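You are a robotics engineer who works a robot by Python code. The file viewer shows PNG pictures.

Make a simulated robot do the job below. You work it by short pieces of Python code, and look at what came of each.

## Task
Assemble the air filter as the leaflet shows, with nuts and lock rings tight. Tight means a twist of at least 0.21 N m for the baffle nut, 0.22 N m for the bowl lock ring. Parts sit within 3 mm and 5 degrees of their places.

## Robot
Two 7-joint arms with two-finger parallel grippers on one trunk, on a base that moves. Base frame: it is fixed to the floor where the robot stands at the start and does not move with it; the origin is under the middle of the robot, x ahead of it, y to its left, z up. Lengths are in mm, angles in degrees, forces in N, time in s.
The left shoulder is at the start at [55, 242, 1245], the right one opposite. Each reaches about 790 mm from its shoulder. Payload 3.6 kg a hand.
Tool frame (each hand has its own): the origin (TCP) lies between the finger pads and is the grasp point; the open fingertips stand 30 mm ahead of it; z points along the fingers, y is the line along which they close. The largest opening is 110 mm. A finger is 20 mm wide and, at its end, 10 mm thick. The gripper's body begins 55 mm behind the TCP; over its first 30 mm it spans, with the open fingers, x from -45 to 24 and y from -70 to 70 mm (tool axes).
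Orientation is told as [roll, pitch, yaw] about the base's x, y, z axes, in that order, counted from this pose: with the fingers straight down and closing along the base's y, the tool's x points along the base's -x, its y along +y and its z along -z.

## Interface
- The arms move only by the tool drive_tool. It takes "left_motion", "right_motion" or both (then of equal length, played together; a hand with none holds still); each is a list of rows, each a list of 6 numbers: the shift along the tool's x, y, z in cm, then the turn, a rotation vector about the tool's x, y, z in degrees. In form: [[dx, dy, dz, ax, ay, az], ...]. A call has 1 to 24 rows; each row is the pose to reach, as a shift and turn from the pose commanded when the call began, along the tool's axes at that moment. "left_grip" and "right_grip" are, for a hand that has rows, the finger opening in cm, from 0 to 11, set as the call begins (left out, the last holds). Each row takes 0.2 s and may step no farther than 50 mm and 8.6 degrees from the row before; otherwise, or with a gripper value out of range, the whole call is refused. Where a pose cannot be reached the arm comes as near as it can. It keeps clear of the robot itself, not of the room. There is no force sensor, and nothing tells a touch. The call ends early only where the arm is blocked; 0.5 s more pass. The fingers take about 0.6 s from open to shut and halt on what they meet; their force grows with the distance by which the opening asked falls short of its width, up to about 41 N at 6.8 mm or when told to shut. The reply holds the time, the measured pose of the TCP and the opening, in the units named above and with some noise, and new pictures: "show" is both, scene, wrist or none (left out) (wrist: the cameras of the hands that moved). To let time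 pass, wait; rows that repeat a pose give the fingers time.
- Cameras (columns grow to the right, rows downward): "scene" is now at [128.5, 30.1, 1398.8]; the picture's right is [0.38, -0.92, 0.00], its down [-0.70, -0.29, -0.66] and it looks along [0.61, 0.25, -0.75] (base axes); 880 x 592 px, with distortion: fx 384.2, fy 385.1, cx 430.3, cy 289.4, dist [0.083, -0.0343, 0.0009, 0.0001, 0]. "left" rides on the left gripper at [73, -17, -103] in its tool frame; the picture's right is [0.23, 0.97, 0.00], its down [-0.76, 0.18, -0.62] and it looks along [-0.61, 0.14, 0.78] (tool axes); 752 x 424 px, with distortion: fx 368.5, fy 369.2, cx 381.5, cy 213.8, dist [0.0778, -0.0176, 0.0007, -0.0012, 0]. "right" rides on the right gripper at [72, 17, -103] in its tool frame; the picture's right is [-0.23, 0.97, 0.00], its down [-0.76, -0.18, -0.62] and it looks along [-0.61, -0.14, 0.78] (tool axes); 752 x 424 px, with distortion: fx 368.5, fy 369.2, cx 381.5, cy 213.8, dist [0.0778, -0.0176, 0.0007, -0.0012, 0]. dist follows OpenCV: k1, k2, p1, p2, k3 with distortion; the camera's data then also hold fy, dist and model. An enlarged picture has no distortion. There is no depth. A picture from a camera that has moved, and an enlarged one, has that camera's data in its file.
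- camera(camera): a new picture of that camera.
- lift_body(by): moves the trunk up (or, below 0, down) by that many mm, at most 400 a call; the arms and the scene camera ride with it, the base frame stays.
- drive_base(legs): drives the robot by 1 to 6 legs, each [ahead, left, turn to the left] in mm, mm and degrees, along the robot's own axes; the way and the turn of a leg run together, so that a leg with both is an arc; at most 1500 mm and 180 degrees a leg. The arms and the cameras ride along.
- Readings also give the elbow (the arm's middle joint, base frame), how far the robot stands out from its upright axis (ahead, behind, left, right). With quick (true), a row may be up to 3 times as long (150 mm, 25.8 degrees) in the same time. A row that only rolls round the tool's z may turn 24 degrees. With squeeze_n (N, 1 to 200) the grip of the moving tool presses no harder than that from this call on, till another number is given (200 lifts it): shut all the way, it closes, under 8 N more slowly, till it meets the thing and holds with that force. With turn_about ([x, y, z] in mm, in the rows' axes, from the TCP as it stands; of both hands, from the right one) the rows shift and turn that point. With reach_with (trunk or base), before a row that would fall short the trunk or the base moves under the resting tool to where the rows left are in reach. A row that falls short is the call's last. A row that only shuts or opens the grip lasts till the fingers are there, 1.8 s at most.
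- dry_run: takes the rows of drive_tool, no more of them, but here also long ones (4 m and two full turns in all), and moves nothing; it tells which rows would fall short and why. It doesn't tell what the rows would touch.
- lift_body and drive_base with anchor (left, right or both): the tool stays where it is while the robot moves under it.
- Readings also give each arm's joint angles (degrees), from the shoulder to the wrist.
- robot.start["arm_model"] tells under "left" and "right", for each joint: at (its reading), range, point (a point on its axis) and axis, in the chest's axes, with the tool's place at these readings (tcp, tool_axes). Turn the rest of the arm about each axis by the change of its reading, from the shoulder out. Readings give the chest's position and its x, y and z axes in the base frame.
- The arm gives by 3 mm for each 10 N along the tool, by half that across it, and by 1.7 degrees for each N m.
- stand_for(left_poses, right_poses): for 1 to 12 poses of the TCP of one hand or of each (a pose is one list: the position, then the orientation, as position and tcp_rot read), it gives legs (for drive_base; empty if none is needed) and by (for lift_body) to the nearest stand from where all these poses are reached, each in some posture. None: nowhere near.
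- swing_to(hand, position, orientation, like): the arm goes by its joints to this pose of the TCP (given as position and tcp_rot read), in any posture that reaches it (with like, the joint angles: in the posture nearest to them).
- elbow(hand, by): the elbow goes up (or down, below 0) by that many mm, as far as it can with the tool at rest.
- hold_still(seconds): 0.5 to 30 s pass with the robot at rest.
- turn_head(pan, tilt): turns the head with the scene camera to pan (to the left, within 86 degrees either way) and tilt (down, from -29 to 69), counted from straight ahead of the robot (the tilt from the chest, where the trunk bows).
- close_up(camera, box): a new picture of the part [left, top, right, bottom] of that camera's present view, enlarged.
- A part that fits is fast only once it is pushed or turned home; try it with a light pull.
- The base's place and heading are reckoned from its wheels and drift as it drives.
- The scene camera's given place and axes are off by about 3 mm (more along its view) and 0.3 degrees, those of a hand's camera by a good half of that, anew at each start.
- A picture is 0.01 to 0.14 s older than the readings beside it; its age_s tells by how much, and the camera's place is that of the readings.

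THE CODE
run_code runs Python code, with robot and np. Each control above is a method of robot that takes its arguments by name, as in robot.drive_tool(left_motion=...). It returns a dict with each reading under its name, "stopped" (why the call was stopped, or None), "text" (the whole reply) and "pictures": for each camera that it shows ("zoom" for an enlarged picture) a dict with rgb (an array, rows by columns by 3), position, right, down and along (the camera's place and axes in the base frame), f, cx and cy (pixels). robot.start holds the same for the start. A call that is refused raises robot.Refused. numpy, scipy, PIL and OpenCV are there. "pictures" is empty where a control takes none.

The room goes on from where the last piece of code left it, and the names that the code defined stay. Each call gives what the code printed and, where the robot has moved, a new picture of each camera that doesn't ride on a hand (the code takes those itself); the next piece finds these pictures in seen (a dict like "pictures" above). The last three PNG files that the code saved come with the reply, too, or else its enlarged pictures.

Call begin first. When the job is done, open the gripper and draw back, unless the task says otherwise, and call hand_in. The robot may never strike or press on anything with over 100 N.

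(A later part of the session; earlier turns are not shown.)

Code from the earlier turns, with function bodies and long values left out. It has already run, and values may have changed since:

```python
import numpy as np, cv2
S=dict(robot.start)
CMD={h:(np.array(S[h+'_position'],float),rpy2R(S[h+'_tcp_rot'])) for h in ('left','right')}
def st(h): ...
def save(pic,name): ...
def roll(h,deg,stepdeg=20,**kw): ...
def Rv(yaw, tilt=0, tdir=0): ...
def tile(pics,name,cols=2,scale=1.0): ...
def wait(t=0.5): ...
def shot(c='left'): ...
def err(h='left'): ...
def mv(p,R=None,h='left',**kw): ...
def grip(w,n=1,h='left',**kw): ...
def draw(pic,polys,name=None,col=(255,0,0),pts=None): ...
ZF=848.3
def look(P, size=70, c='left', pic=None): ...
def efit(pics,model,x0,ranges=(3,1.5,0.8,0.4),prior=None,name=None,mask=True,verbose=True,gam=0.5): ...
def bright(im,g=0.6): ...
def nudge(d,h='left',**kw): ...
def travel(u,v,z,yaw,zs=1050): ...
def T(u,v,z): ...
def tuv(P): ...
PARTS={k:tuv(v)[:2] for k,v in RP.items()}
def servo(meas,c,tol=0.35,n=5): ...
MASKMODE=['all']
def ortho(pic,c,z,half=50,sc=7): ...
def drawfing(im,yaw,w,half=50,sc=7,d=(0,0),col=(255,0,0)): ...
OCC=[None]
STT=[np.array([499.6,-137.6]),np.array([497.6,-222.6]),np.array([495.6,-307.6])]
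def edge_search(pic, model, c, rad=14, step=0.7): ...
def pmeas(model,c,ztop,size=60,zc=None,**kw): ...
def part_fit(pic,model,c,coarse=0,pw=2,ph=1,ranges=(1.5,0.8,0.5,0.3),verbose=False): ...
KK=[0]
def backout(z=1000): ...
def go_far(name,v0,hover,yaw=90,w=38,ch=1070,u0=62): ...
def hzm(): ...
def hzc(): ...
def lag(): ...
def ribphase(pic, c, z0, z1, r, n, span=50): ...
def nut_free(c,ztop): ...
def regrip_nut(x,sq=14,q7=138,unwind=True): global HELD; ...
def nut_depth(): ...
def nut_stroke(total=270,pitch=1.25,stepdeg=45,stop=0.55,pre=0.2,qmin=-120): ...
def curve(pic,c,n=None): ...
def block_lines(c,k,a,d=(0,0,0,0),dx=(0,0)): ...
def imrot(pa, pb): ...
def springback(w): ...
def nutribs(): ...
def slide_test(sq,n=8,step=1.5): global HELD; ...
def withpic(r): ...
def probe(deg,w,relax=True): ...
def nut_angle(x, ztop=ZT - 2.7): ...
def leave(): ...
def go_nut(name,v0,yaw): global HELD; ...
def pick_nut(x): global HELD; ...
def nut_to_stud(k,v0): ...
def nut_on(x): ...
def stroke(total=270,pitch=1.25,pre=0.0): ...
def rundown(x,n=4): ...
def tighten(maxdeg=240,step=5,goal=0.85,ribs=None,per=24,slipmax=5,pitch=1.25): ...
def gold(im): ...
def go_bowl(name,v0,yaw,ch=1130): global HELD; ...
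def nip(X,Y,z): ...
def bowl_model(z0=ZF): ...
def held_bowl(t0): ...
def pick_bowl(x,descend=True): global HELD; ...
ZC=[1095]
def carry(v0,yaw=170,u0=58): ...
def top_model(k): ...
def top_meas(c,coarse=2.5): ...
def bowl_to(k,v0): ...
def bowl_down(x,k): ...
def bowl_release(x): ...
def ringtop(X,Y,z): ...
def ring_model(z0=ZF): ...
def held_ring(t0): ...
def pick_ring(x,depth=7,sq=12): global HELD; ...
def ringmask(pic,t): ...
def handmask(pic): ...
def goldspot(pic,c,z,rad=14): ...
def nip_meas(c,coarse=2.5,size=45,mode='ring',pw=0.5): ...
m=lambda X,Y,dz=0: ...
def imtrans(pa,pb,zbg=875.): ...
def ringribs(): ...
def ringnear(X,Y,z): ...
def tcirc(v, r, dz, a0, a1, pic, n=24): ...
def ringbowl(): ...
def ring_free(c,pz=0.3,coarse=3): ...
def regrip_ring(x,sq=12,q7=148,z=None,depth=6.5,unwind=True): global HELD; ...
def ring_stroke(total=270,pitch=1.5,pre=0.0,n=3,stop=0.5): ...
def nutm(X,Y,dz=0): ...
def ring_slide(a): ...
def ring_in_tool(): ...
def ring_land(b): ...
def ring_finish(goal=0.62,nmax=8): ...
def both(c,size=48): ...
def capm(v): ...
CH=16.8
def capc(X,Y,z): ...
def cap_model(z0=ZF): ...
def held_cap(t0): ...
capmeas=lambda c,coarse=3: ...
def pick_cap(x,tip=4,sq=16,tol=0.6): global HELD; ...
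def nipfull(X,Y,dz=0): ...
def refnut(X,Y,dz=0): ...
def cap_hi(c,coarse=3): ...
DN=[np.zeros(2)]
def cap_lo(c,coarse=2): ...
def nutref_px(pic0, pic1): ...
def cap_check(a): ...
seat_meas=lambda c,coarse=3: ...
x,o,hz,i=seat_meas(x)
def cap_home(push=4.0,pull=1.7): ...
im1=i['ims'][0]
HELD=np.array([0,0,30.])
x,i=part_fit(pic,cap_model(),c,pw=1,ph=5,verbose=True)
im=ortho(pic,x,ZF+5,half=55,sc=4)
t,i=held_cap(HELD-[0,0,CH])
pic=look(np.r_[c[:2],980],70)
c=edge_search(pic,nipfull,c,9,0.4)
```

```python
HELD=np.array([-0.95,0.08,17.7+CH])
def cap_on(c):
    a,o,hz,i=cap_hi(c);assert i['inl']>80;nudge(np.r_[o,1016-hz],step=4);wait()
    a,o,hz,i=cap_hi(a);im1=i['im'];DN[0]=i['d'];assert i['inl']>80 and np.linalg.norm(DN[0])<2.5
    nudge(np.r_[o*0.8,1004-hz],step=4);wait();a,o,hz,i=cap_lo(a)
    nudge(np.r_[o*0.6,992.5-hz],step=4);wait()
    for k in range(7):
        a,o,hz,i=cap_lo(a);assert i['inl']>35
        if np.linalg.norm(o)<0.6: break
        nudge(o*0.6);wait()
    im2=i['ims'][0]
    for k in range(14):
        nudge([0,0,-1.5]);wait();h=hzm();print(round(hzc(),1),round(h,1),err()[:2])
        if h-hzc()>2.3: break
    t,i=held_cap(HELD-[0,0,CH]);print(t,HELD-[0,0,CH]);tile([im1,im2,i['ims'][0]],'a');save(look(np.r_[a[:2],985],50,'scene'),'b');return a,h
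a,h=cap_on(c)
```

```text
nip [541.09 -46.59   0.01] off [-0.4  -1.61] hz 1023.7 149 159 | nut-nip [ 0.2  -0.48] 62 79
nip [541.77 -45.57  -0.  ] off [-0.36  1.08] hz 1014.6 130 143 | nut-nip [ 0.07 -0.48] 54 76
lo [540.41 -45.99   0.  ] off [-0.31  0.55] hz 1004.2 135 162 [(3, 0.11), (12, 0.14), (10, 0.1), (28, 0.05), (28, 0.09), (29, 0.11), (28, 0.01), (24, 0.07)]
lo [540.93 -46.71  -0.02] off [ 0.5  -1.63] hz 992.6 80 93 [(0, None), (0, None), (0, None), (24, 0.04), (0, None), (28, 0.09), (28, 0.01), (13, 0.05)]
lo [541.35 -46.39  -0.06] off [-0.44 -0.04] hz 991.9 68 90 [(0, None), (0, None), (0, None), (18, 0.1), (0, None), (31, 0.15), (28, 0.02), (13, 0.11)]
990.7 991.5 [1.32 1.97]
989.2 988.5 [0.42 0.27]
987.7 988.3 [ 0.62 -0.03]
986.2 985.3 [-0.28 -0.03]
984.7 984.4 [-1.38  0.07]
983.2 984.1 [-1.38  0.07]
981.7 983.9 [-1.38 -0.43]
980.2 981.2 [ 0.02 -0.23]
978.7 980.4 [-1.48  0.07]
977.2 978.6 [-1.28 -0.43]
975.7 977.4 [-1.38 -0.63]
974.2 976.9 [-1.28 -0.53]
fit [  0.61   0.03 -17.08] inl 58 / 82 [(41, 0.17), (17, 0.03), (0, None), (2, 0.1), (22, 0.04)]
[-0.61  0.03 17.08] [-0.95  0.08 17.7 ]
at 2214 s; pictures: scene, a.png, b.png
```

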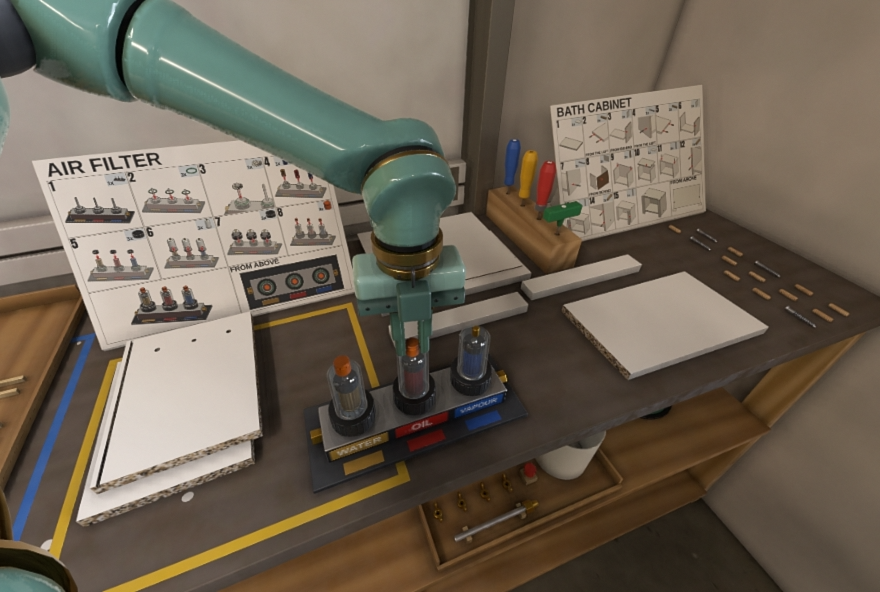

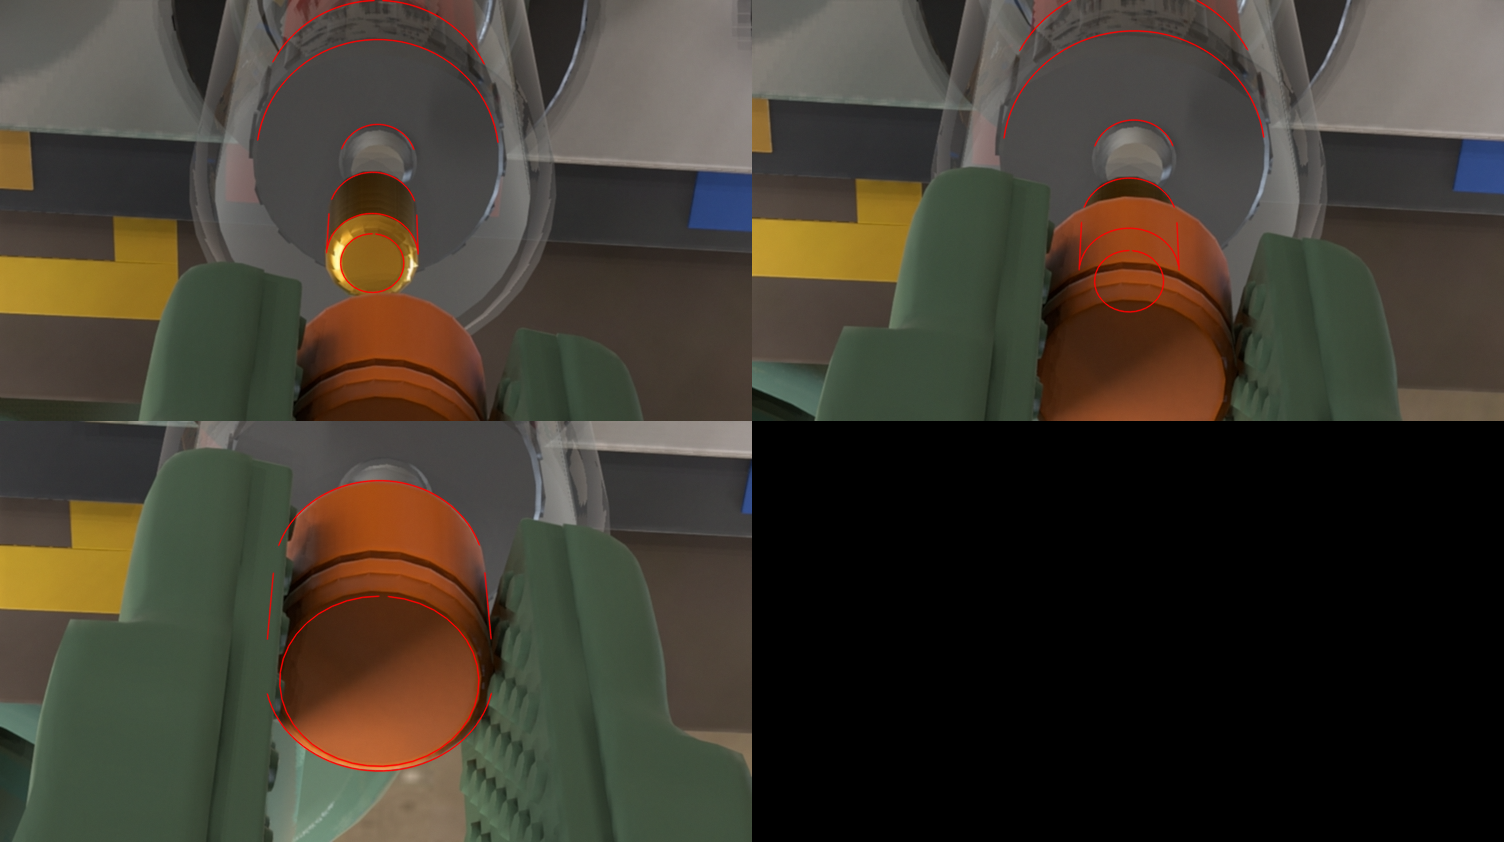

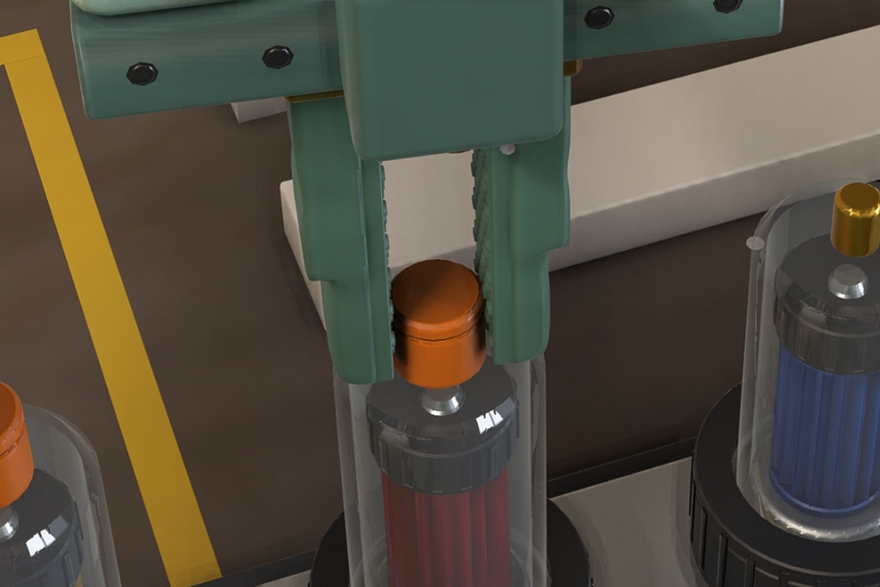

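```python
nudge([-0.9,-0.3,0]);wait();cap_home()
grip(34,squeeze_n=200);wait();nudge([0,0,26],step=8);wait();i=cap_check(a);save(i['ims'][0],'a');save(look(np.r_[a[:2],965],130,'scene'),'b')
```

```text
start 977.0 974.2
pressed 977.1 973.0 [ 0.56  0.23 -0.04 -0.14  0.14 -0.01]
neutral 976.8 pull 976.8 979.1 [ 0.   -0.02  0.03  0.02  0.    0.01]
back 976.9 974.9 [-0.16 -0.32 -0.12  0.07 -0.21  0.03]
fit [541.1  -45.93 996.37 541.09 -46.07   0.62] inl 134 / 214 [(71, 0.27), (32, 0.05), (14, 0.03), (14, 0.05), (28, 0.04), (31, 0.12), (24, 0.34)]
cap top 995.7507614794371
at 2222 s; pictures: scene, a.png, b.png
```

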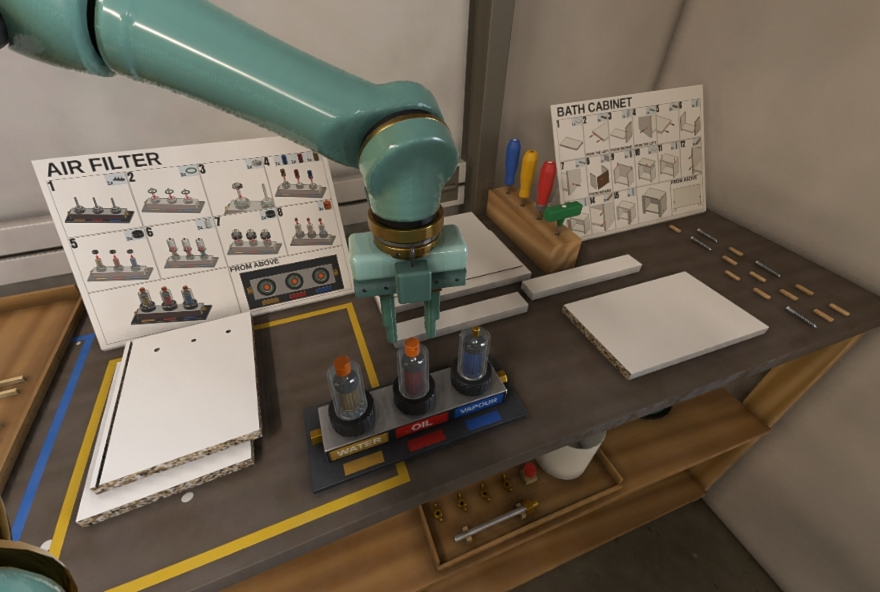

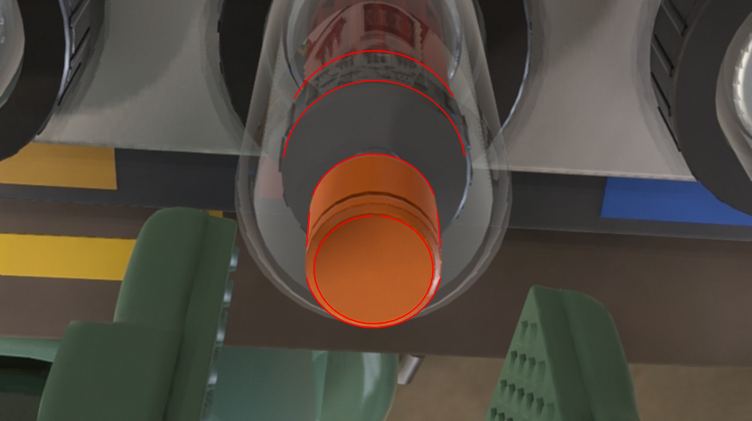

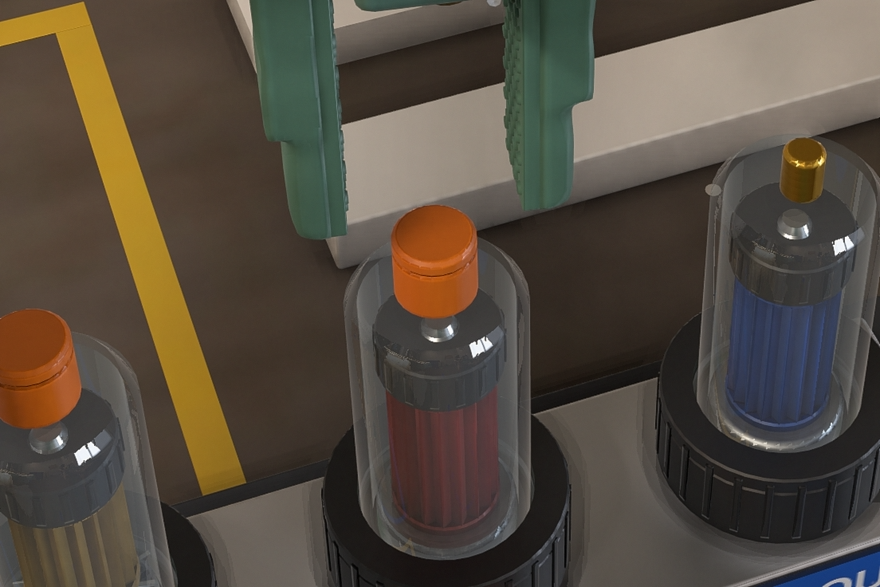

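```python
HELD=np.array([0,0,30.]);OCC[0]=None
nudge([0,0,1075-CMD['left'][0][2]],step=15)
PARTS['cap1']=np.array([566.,632.])
carry(740);travel(*PARTS['cap1'],930,140,zs=1050);grip(27,squeeze_n=200);wait()
pic=look(T(*PARTS['cap1'],ZF+10),100)
c=edge_search(pic,cap_model(),T(*PARTS['cap1'],0),16,0.5);x,i=part_fit(pic,cap_model(),c,pw=1,ph=5,verbose=True);print(tuv(np.r_[x[:2],0]))
im=ortho(pic,x,ZF,half=50,sc=4);im2=ortho(pic,x,ZF+18,half=50,sc=4)
tile([bright(i['ims'][0]),shot(),bright(im),bright(im2)],'a');st('left')
```

```text
base [ 48.8  741.78   0.  ] -51.8 [526.0, 326.0, 550.0, 561.0]
fit [310.51 783.22   0.12   0.  ] inl 87 / 139 [(69, 0.08), (28, 0.2), (0, None), (14, 0.13), (28, 0.05)]
[561.2  641.84   0.  ]
left [319.3 775.3 928.7] [ -0.1   0.1 159.9] w 27.0 q [ -40.7  122.    27.1  120.2 -102.9   67.1   42.2] t 2234.8
at 2235 s; pictures: scene, a.png
```

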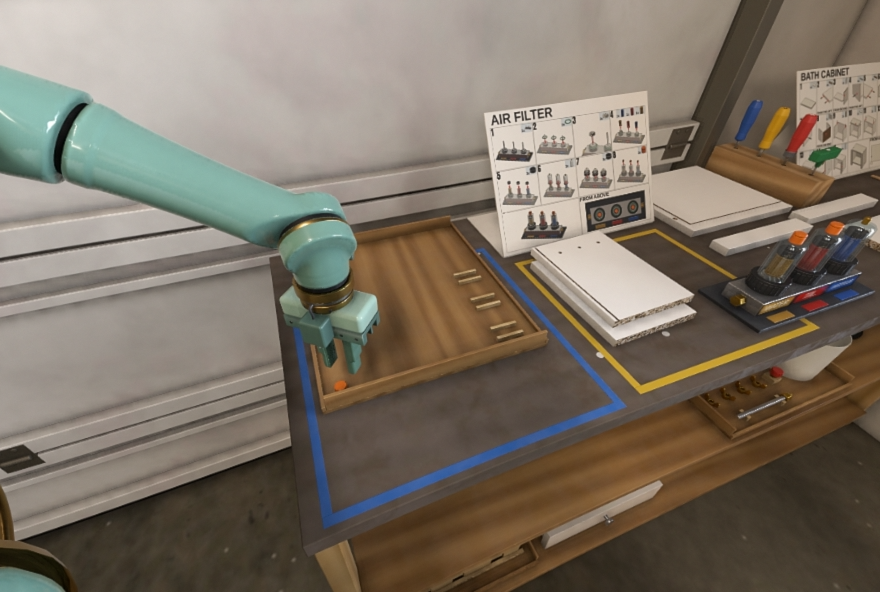

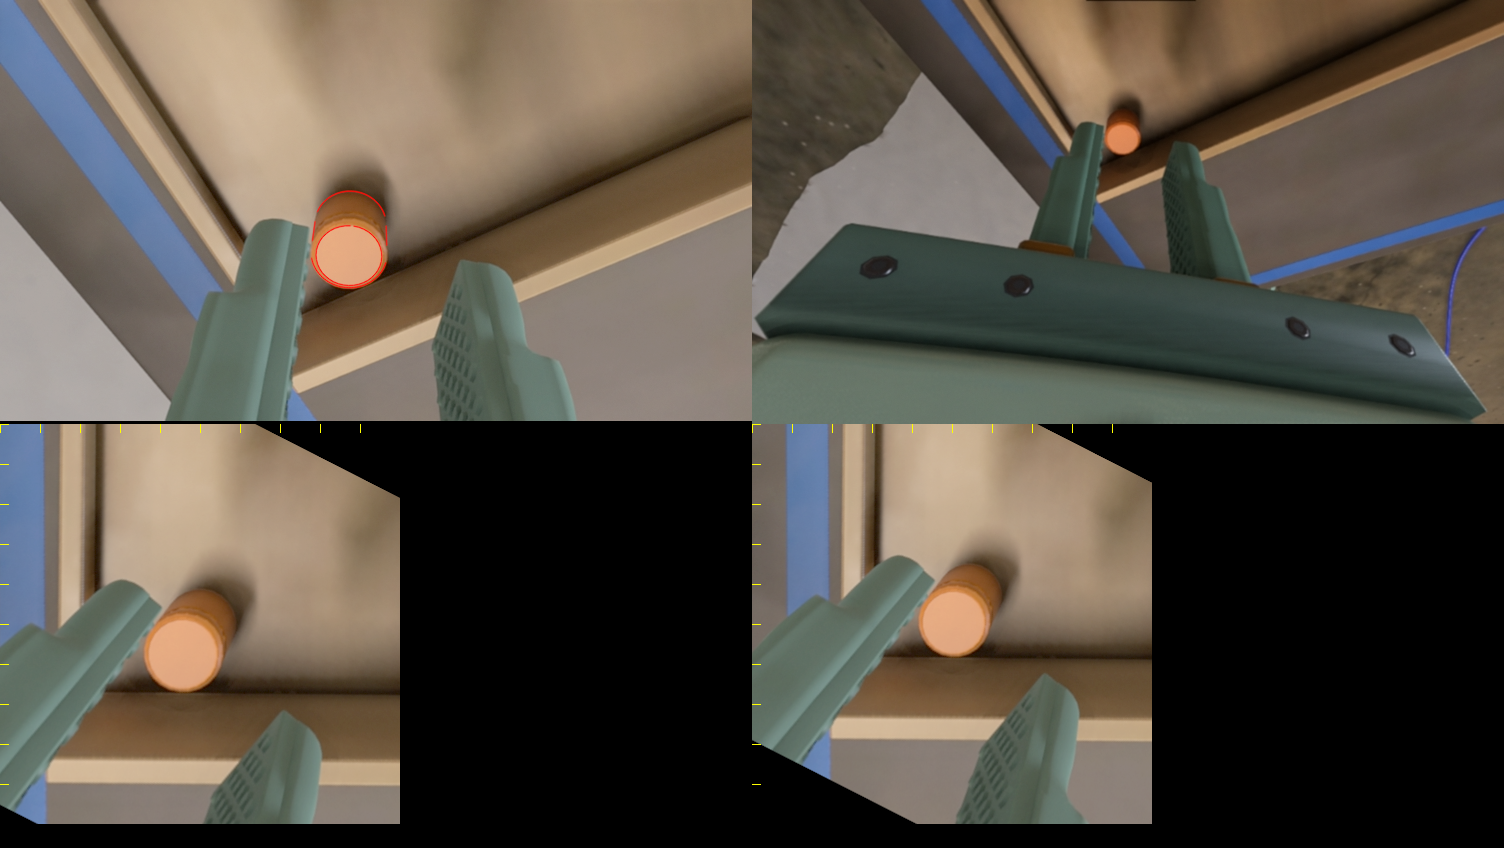

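```python
grip(24,squeeze_n=200);assert mv(np.r_[x[:2],ZF+36+30],Rv(180),step=10);wait()
x,o,hz,i=capmeas(x);pic=look(np.r_[x[:2],ZF+8],75)
ims=[]
for z in (ZF,ZF+8):
    im=ortho(pic,x,z,half=40,sc=7);drawfing(im,180,24,half=40,sc=7);ims.append(bright(im))
tile(ims,'a');save(bright(pic['rgb']),'b');st('left')
```

```text
top in tool [-0.92 -0.04 49.31] dz,dh [0.49 0.01] off [-0.91 -0.27] inl 141 159 tcpz 914.9
left [311.7 784.4 915.2] [   0.    -0.1 -159.9] w 24.2 q [ -43.   119.5   28.   121.7 -106.7   67.7   83.7] t 2237.5
at 2237 s; pictures: scene, a.png, b.png
```

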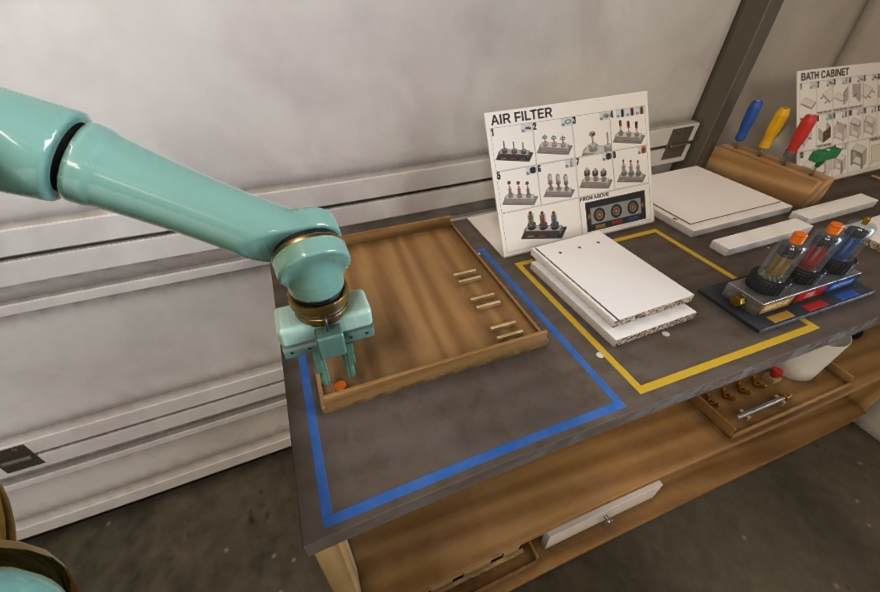

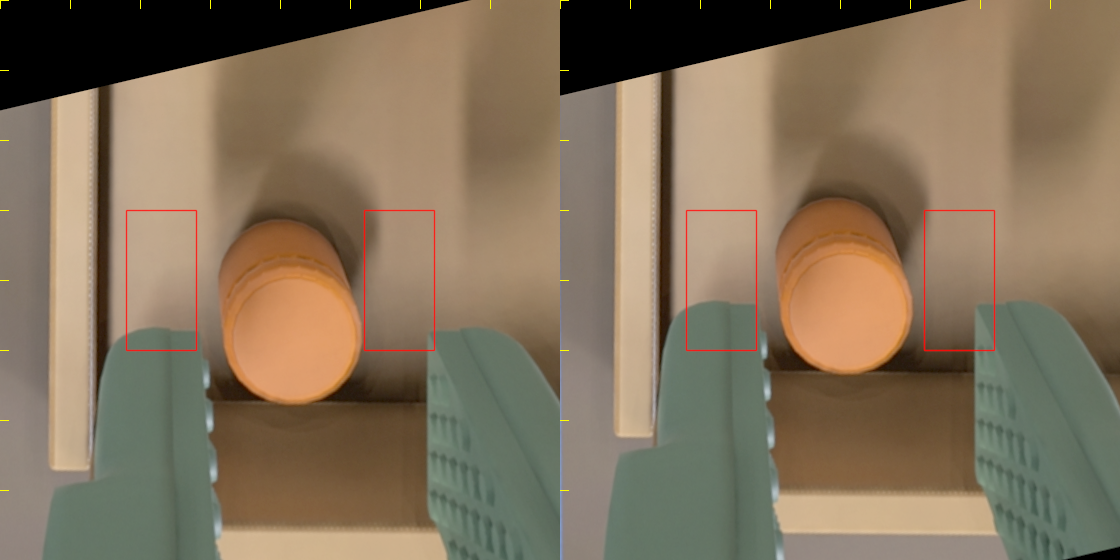

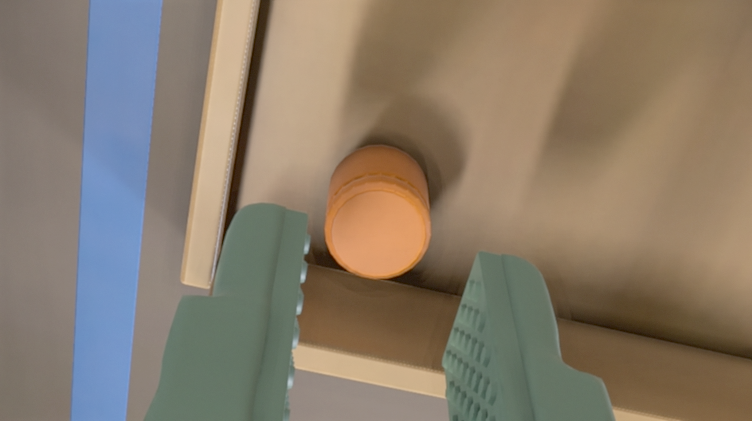

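```python
nudge(np.r_[o,ZF+21-hz],step=6);wait();x,o,hz,i=servo(capmeas,x,0.6,4)
pick_cap(x,tip=5,tol=0.7)
KK[0]=2;carry(-100);travel(STT[2][0]-2,STT[2][1]+9,1022+HELD[2],170,zs=ZC[0])
t,i=held_cap(HELD-[0,0,CH]);print(t)
c=T(STT[2][0]-2,STT[2][1]+9,990);pic=look(np.r_[c[:2],980],70)
MASKMODE[0]='held';c=edge_search(pic,nipfull,c,10,0.4);MASKMODE[0]='all'
save(draw(pic,[curve(pic,q,30)[0] for q in nip(c[0],c[1],990)]),'b');st('left')
```

```text
top in tool [ 0.91 -1.77 34.28] dz,dh [0.43 0.01] off [0.25 1.97] inl 128 151 tcpz 899.8
top in tool [ 0.18  1.08 34.37] dz,dh [0.59 0.01] off [ 0.53 -0.95] inl 130 159 tcpz 900.1
top in tool [-0.38  0.44 34.47] dz,dh [0.6  0.01] off [-0.2  -0.54] inl 137 159 tcpz 900.2
top in tool [-0.38  0.42 34.46] dz,dh [0.6  0.01] off [-0.22 -0.52] inl 137 159 tcpz 900.2
top in tool [-0.14  0.6  21.72] dz,dh [0.25 0.  ] off [ 0.09 -0.62] inl 130 159 tcpz 887.1
top in tool [-0.74  0.04 17.24] dz,dh [0.49 0.01] off [-0.66 -0.3 ] inl 128 157 tcpz 882.8
top in tool [-0.13  0.11 17.92] dz,dh [0.59 0.01] off [-0.06 -0.15] inl 130 158 tcpz 883.6
w 17.2
top in tool [-0.24  0.21 18.93] dz,dh [0.12 0.  ] off [-0.13 -0.3 ] inl 39 85 tcpz 884.2
fit [ -0.29   0.01 -17.73] inl 40 / 81 [(41, 0.19), (17, 0.15), (0, None), (1, 0.15), (22, 0.06)]
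held top [ 0.29  0.01 17.73] expected [-0.24  0.21 18.93] 17.2
base [  65.12 -102.3     0.  ] -52.9 [530.0, 324.0, 546.0, 561.0]
fit [ -0.62  -0.03 -17.16] inl 51 / 81 [(41, 0.19), (17, 0.01), (0, None), (1, 0.07), (22, 0.02)]
[ 0.62 -0.03 17.16]
left [ 572.3 -123.5 1057.4] [   0.    -0.1 -170. ] w 17.2 q [-31.6 137.4  43.5 120.8 -85.2  79.5  77.9] t 2262.3
at 2262 s; pictures: scene, a.png, b.png
```

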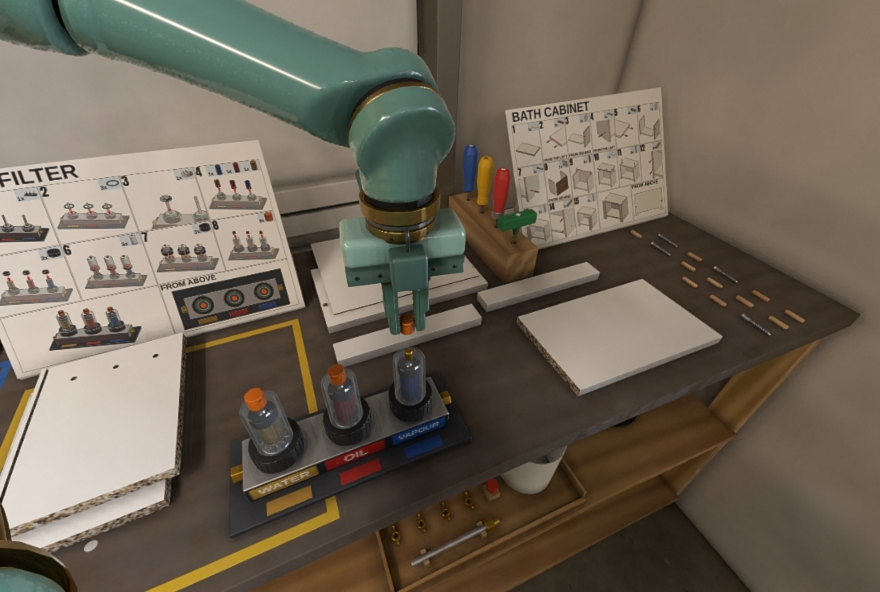

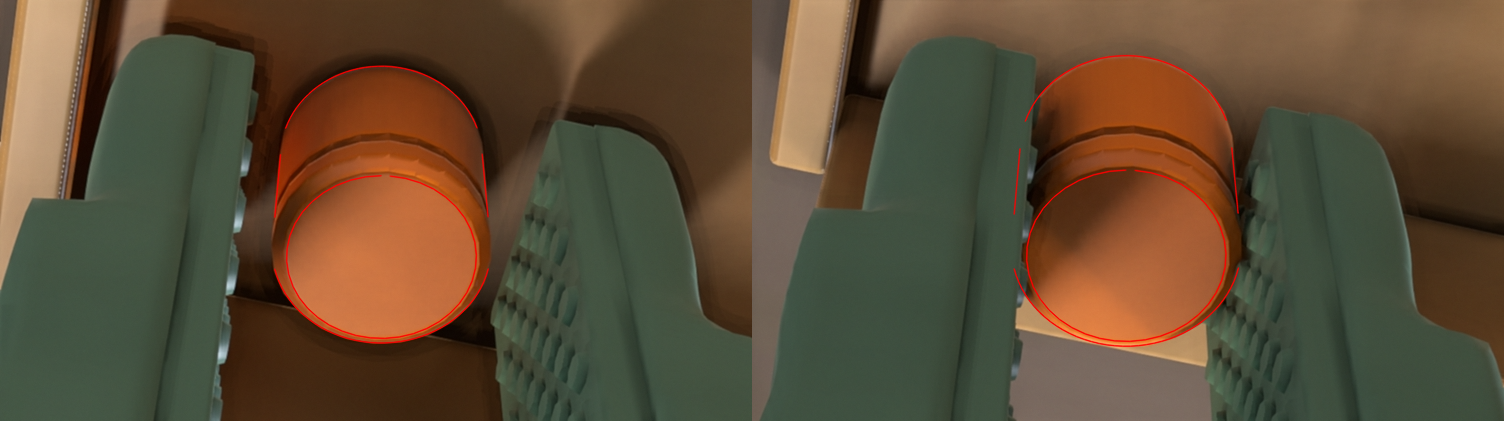

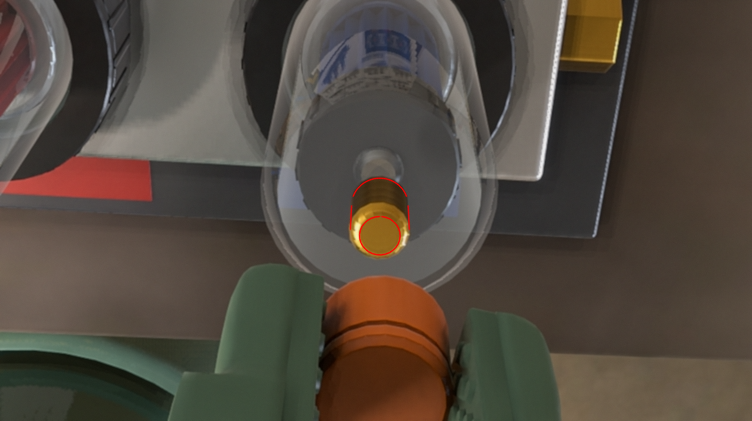

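```python
HELD=np.array([0.3,0.0,17.7+CH]);a,h=cap_on(c)
```

```text
nip [ 571.8  -123.07    0.  ] off [-0.43  0.01] hz 1024.0 145 158 | nut-nip [0.08 0.26] 69 83
nip [ 571.95 -122.87    0.01] off [ 0.49 -1.41] hz 1016.0 135 146 | nut-nip [0.13 0.26] 67 83
lo [ 571.75 -123.02   -0.06] off [0.07 0.73] hz 1001.6 122 143 [(0, None), (9, 0.09), (8, 0.01), (28, 0.12), (23, 0.03), (31, 0.08), (28, 0.01), (16, 0.05)]
lo [ 572.37 -123.64   -0.07] off [-0.54  0.28] hz 993.1 76 95 [(0, None), (0, None), (0, None), (24, 0.12), (0, None), (30, 0.08), (28, 0.01), (13, 0.05)]
lo [ 572.72 -124.34   -0.01] off [-0.28  0.38] hz 993.6 83 98 [(0, None), (0, None), (0, None), (27, 0.07), (0, None), (31, 0.1), (27, 0.04), (13, 0.05)]
991.4 991.9 [-0.37 -0.61]
989.9 991.0 [1.33 0.89]
988.4 989.3 [ 1.43 -0.31]
986.9 986.5 [-0.27  0.09]
985.4 985.2 [-0.97 -0.31]
983.9 983.2 [-0.57 -0.11]
982.4 982.9 [-0.57  0.19]
980.9 981.6 [ 0.03 -0.11]
979.4 980.2 [-1.07  0.29]
977.9 978.3 [0.03 0.19]
976.4 977.1 [0.33 0.49]
974.9 976.8 [-0.77 -0.01]
973.4 976.4 [-0.87 -0.01]
fit [ -0.61  -0.03 -17.16] inl 56 / 82 [(42, 0.18), (17, 0.02), (0, None), (1, 0.03), (22, 0.03)]
[ 0.61 -0.03 17.16] [ 0.3  0.  17.7]
at 2280 s; pictures: scene, a.png, b.png
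```

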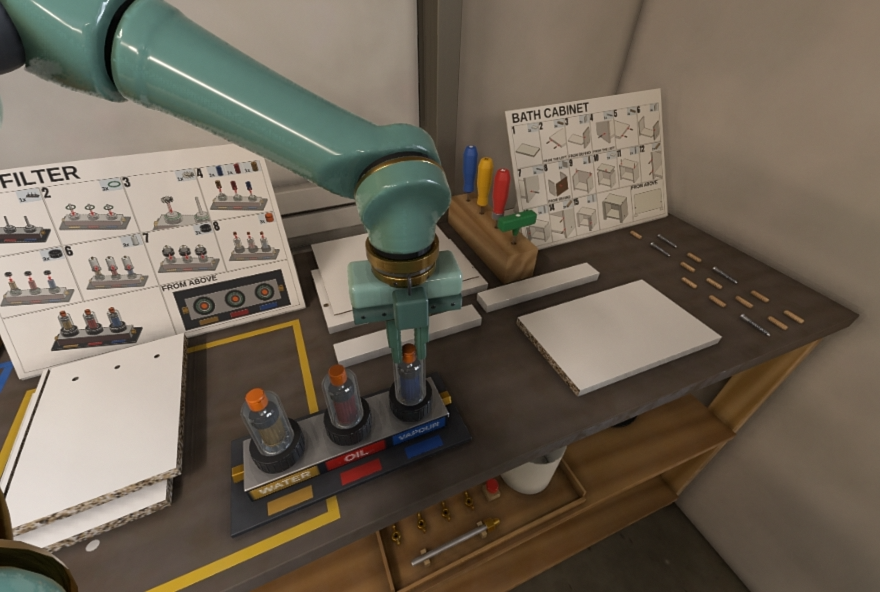

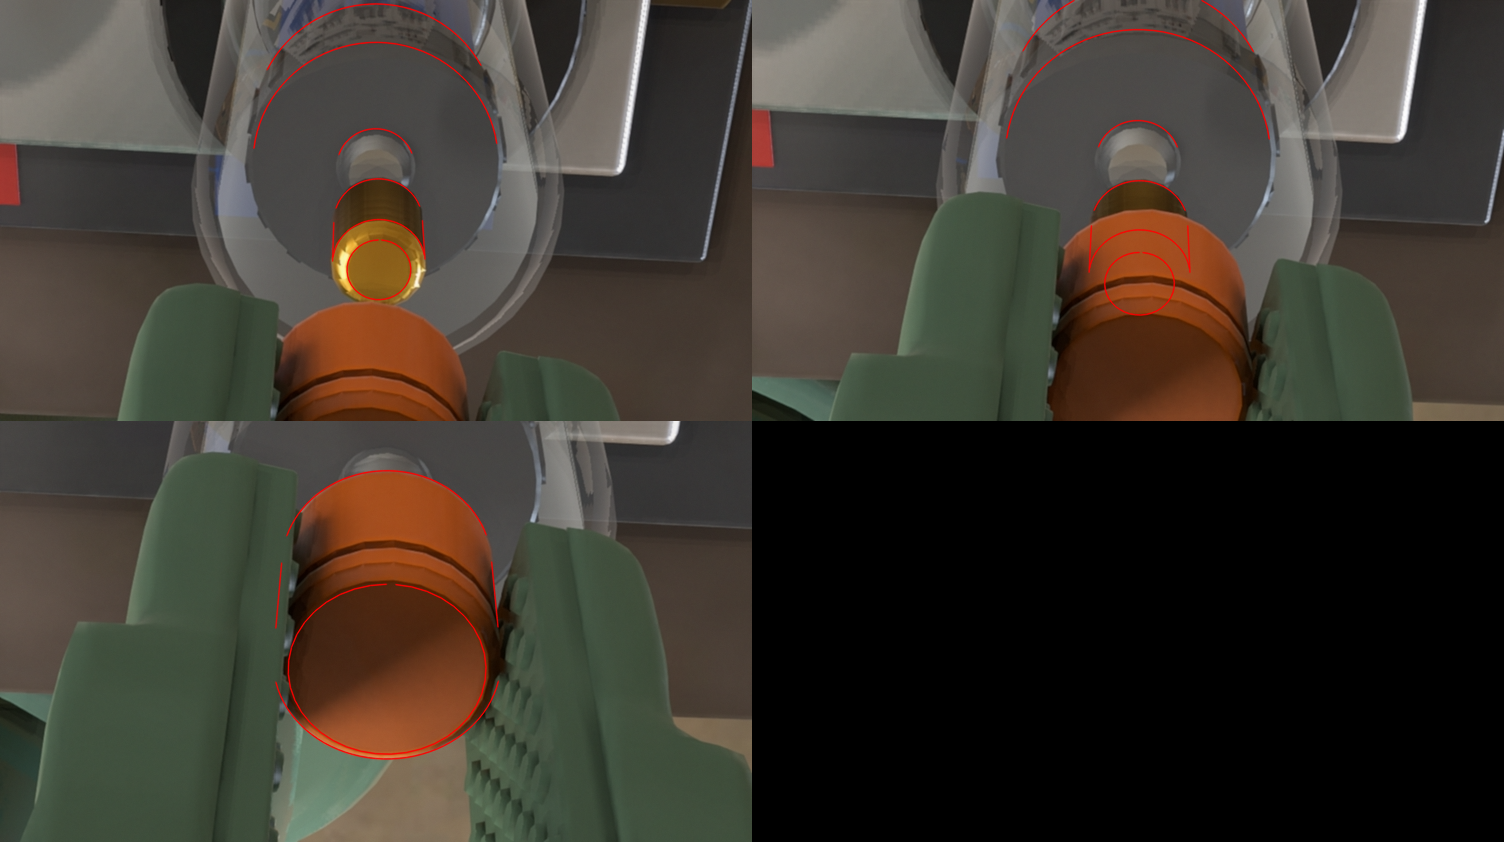

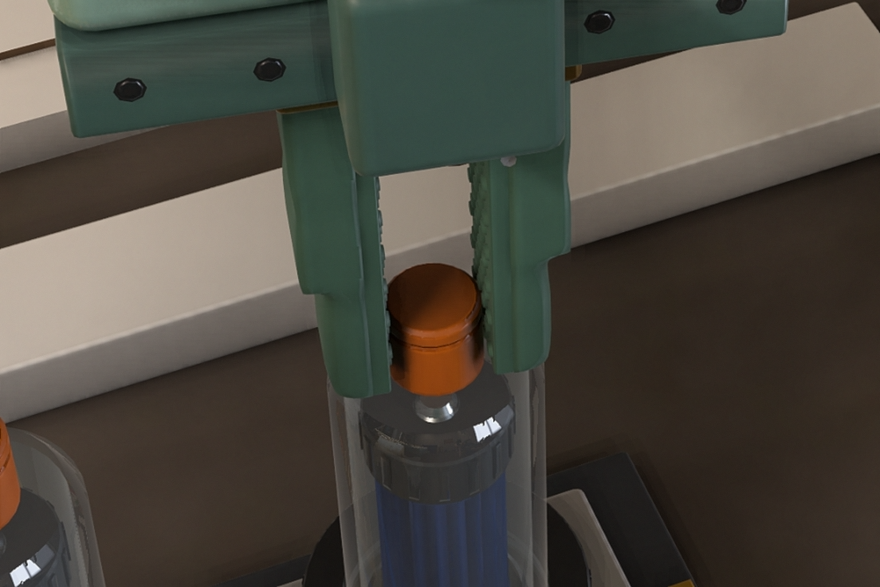

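```python
cap_home()
grip(34,squeeze_n=200);wait();nudge([0,0,26],step=8);wait();i=cap_check(a);save(i['ims'][0],'a')
A3=a.copy();HELD=np.array([0,0,30.]);OCC[0]=None
nudge([0,0,1100-CMD['left'][0][2]],step=15);grip(100,squeeze_n=200);wait()
P3=np.r_[a[:2],0];t3=tuv(P3);mid=T(t3[0]+2,t3[1]+85,945)
save(look(mid,210,'scene'),'b')
```

```text
start 976.4 973.4
pressed 976.5 972.4 [-0.14 -0.08 -0.19  0.05 -0.11  0.  ]
neutral 976.8 pull 976.8 978.5 [-0.07 -0.04 -0.21  0.08 -0.08  0.04]
back 977.8 974.3 [ 0.3  -0.12 -0.17  0.07 -0.03  0.05]
fit [ 572.33 -124.41  994.88  572.42 -124.25    0.43] inl 136 / 215 [(71, 0.28), (32, 0.04), (14, 0.05), (14, 0.07), (28, 0.03), (32, 0.16), (24, 0.07)]
cap top 994.4544671918532
at 2291 s; pictures: scene, a.png, b.png
```

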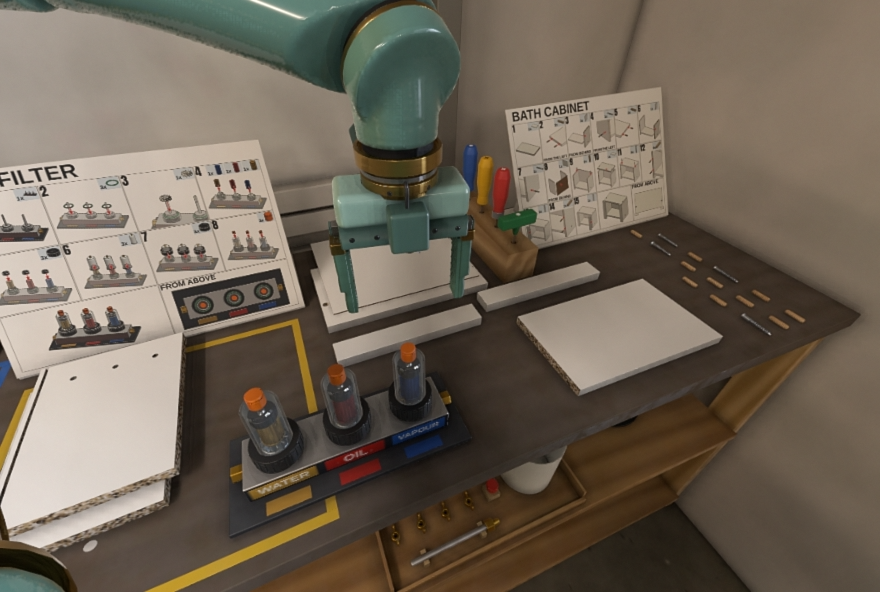

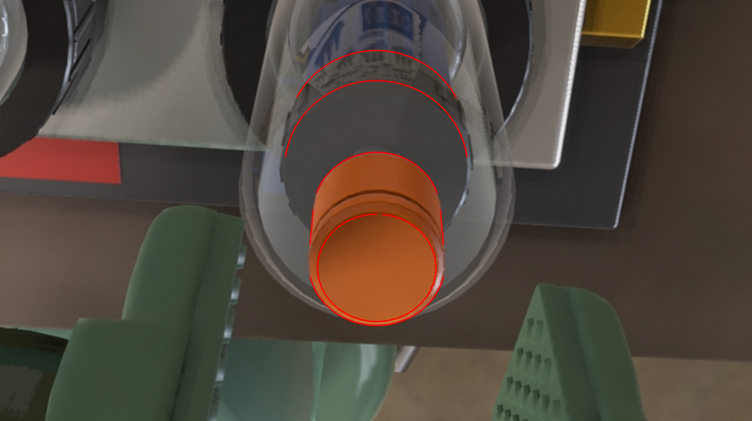

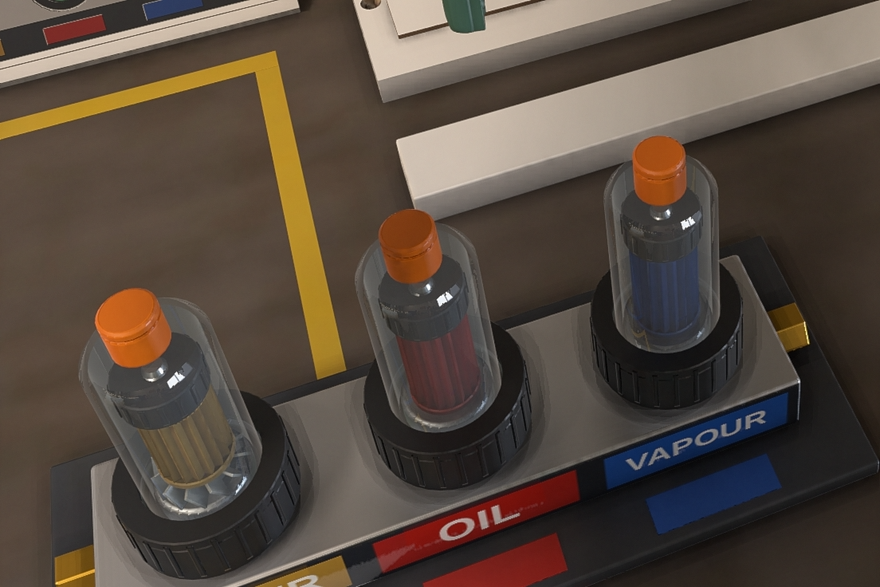

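```python
grip(90,squeeze_n=200)
dv=T(*STT[1],0)-T(*STT[2],0);outs=[]
for k in (2,1,0):
    c=np.r_[A3[:2],0]+dv*(2-k)
    assert mv(np.r_[c[:2],1065],step=15);wait();PP=[]
    for j in range(2):
        PP.append(look(np.r_[c[:2],955],105))
        if j==0: roll('left',170 if S['left_joint angles'][6]>0 else -170,20);wait()
    ini=[]
    for p_ in PP:
        c1=edge_search(p_,lambda X,Y:capc(X,Y,995),c,7,0.4);c2=edge_search(p_,lambda X,Y:ringnear(X,Y,908.1),c1,2.5,0.3)
        v,i=efit([p_],lambda v:capc(v[0],v[1],995)[1:]+ringnear(v[2],v[3],908.1),[*c1,*c2],ranges=(1,0.5,0.3),verbose=False);outs.append(bright(i['ims'][0]))
        d=c[:2]-p_['position'][:2];d/=np.linalg.norm(d);ini.append((v[:2]-v[2:4],d,np.linalg.norm(c[:2]-p_['position'][:2])/(p_['position'][2]-987),i['inl'],i['n']))
    # apparent offset = true offset + dz*tan(view)*d
    A_=np.vstack([np.c_[np.eye(2),d*t] for e,d,t,_,_ in ini]);b_=np.concatenate([e for e,*_ in ini]);s=np.linalg.lstsq(A_,b_,rcond=None)[0]
    print('station',k,'cap off ring axis',s[:2],'cap height error',round(s[2],2),[(q[3],q[4]) for q in ini])
tile(outs,'a',cols=2,scale=0.8)
```

```text
station 2 cap off ring axis [-0.25 -0.34] cap height error -0.49 [(133, 194), (139, 194)]
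station 1 cap off ring axis [-0.57  0.05] cap height error -0.8 [(118, 194), (127, 194)]
DRY: left hand would fall short: row 3 (row 3: joint 4 at its end (1 is at the shoulder); short by 7.0 mm and 0.0 degrees; the last pose is in reach with the trunk moved by -50.0 mm; with reach_with the robot looks for a place from which the rows are in reach)
Traceback (most recent call last):
  File "code183", line 5, in <module>
    assert mv(np.r_[c[:2],1065],step=15);wait();PP=[]
           ~~^^^^^^^^^^^^^^^^^^^^^^^^^^^
AssertionError
at 2301 s; pictures: scene, 5673_zoom.png, 5678_zoom.png, 5683_zoom.png
```

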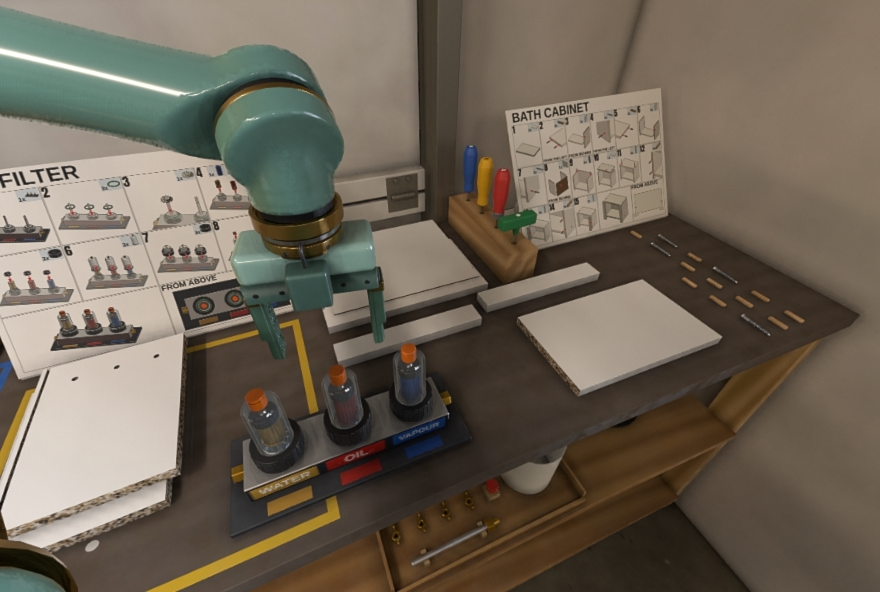

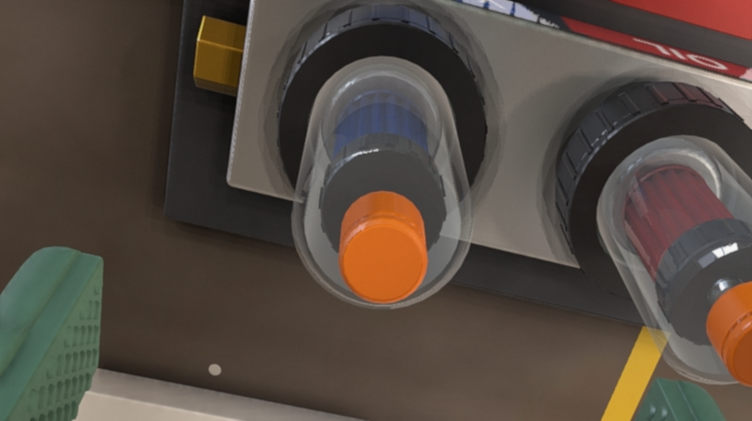

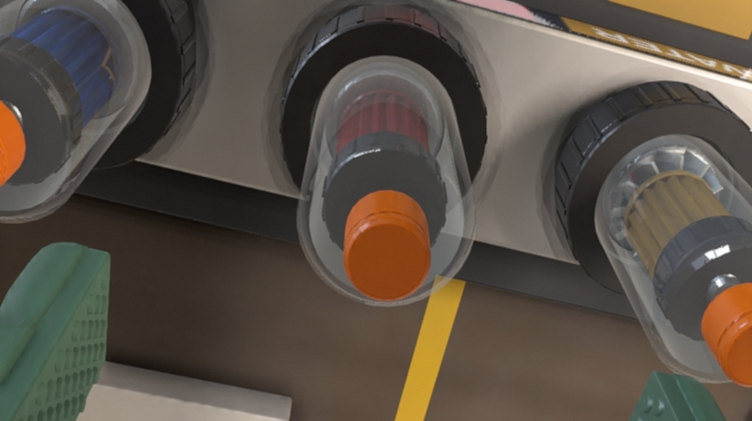

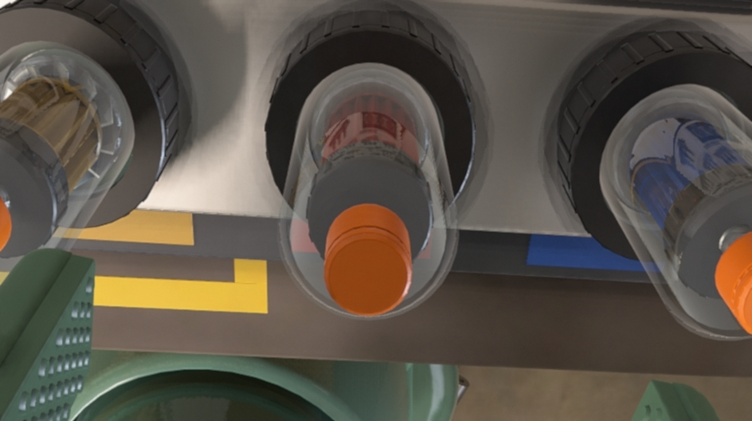

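```python
carry(60);c=np.r_[A3[:2],0]+dv*2;t_=tuv(c);travel(t_[0],t_[1],1065,170,zs=1095);PP=[]
for j in range(2):
    PP.append(look(np.r_[c[:2],955],105))
    if j==0: roll('left',170,20);wait()
ini=[];outs=[]
for p_ in PP:
    c1=edge_search(p_,lambda X,Y:capc(X,Y,995),c,10,0.4);c2=edge_search(p_,lambda X,Y:ringnear(X,Y,908.1),c1,2.5,0.3)
    v,i=efit([p_],lambda v:capc(v[0],v[1],995)[1:]+ringnear(v[2],v[3],908.1),[*c1,*c2],ranges=(1,0.5,0.3),verbose=False);outs.append(bright(i['ims'][0]))
    d=v[:2]-p_['position'][:2];L=np.linalg.norm(d);ini.append((v[:2]-v[2:4],d/L,L/(p_['position'][2]-987),i['inl'],i['n']))
A_=np.vstack([np.c_[np.eye(2),d*t] for e,d,t,_,_ in ini]);b_=np.concatenate([e for e,*_ in ini]);s=np.linalg.lstsq(A_,b_,rcond=None)[0]
print('station 0 cap off ring axis',s[:2],'cap height error',round(s[2],2),[(q[3],q[4]) for q in ini]);tile(outs,'a')
roll('left',-170,20)
assert mv(np.r_[CMD['left'][0][:2],1110],step=15)
assert mv(T(560,-20,1130),Rv(160));grip(110,squeeze_n=200);wait(1.0);st('left');st('right')
t_=tuv(np.r_[v[:2],0]);save(look(T(t_[0]-2,t_[1]-85,925),230,'scene'),'b')
```

```text
base [62.89 60.57  0.  ] -50.0 [509.0, 317.0, 563.0, 562.0]
station 0 cap off ring axis [0.73 0.65] cap height error -0.43 [(139, 194), (111, 185)]
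left [ 538.   162.3 1128.4] [  -0.2   -0.3 -179.8] w 109.7 q [-10.8 118.9  34.7 120.1 -93.5 104.8  39.9] t 2319.3
right [ 241.2 -373.6 1105.9] [11.   9.7 21.3] w 110.1 q [ 137.3   56.3 -116.3  112.   164.2 -121.7   43. ] t 2319.3
at 2319 s; pictures: scene, a.png, b.png
```

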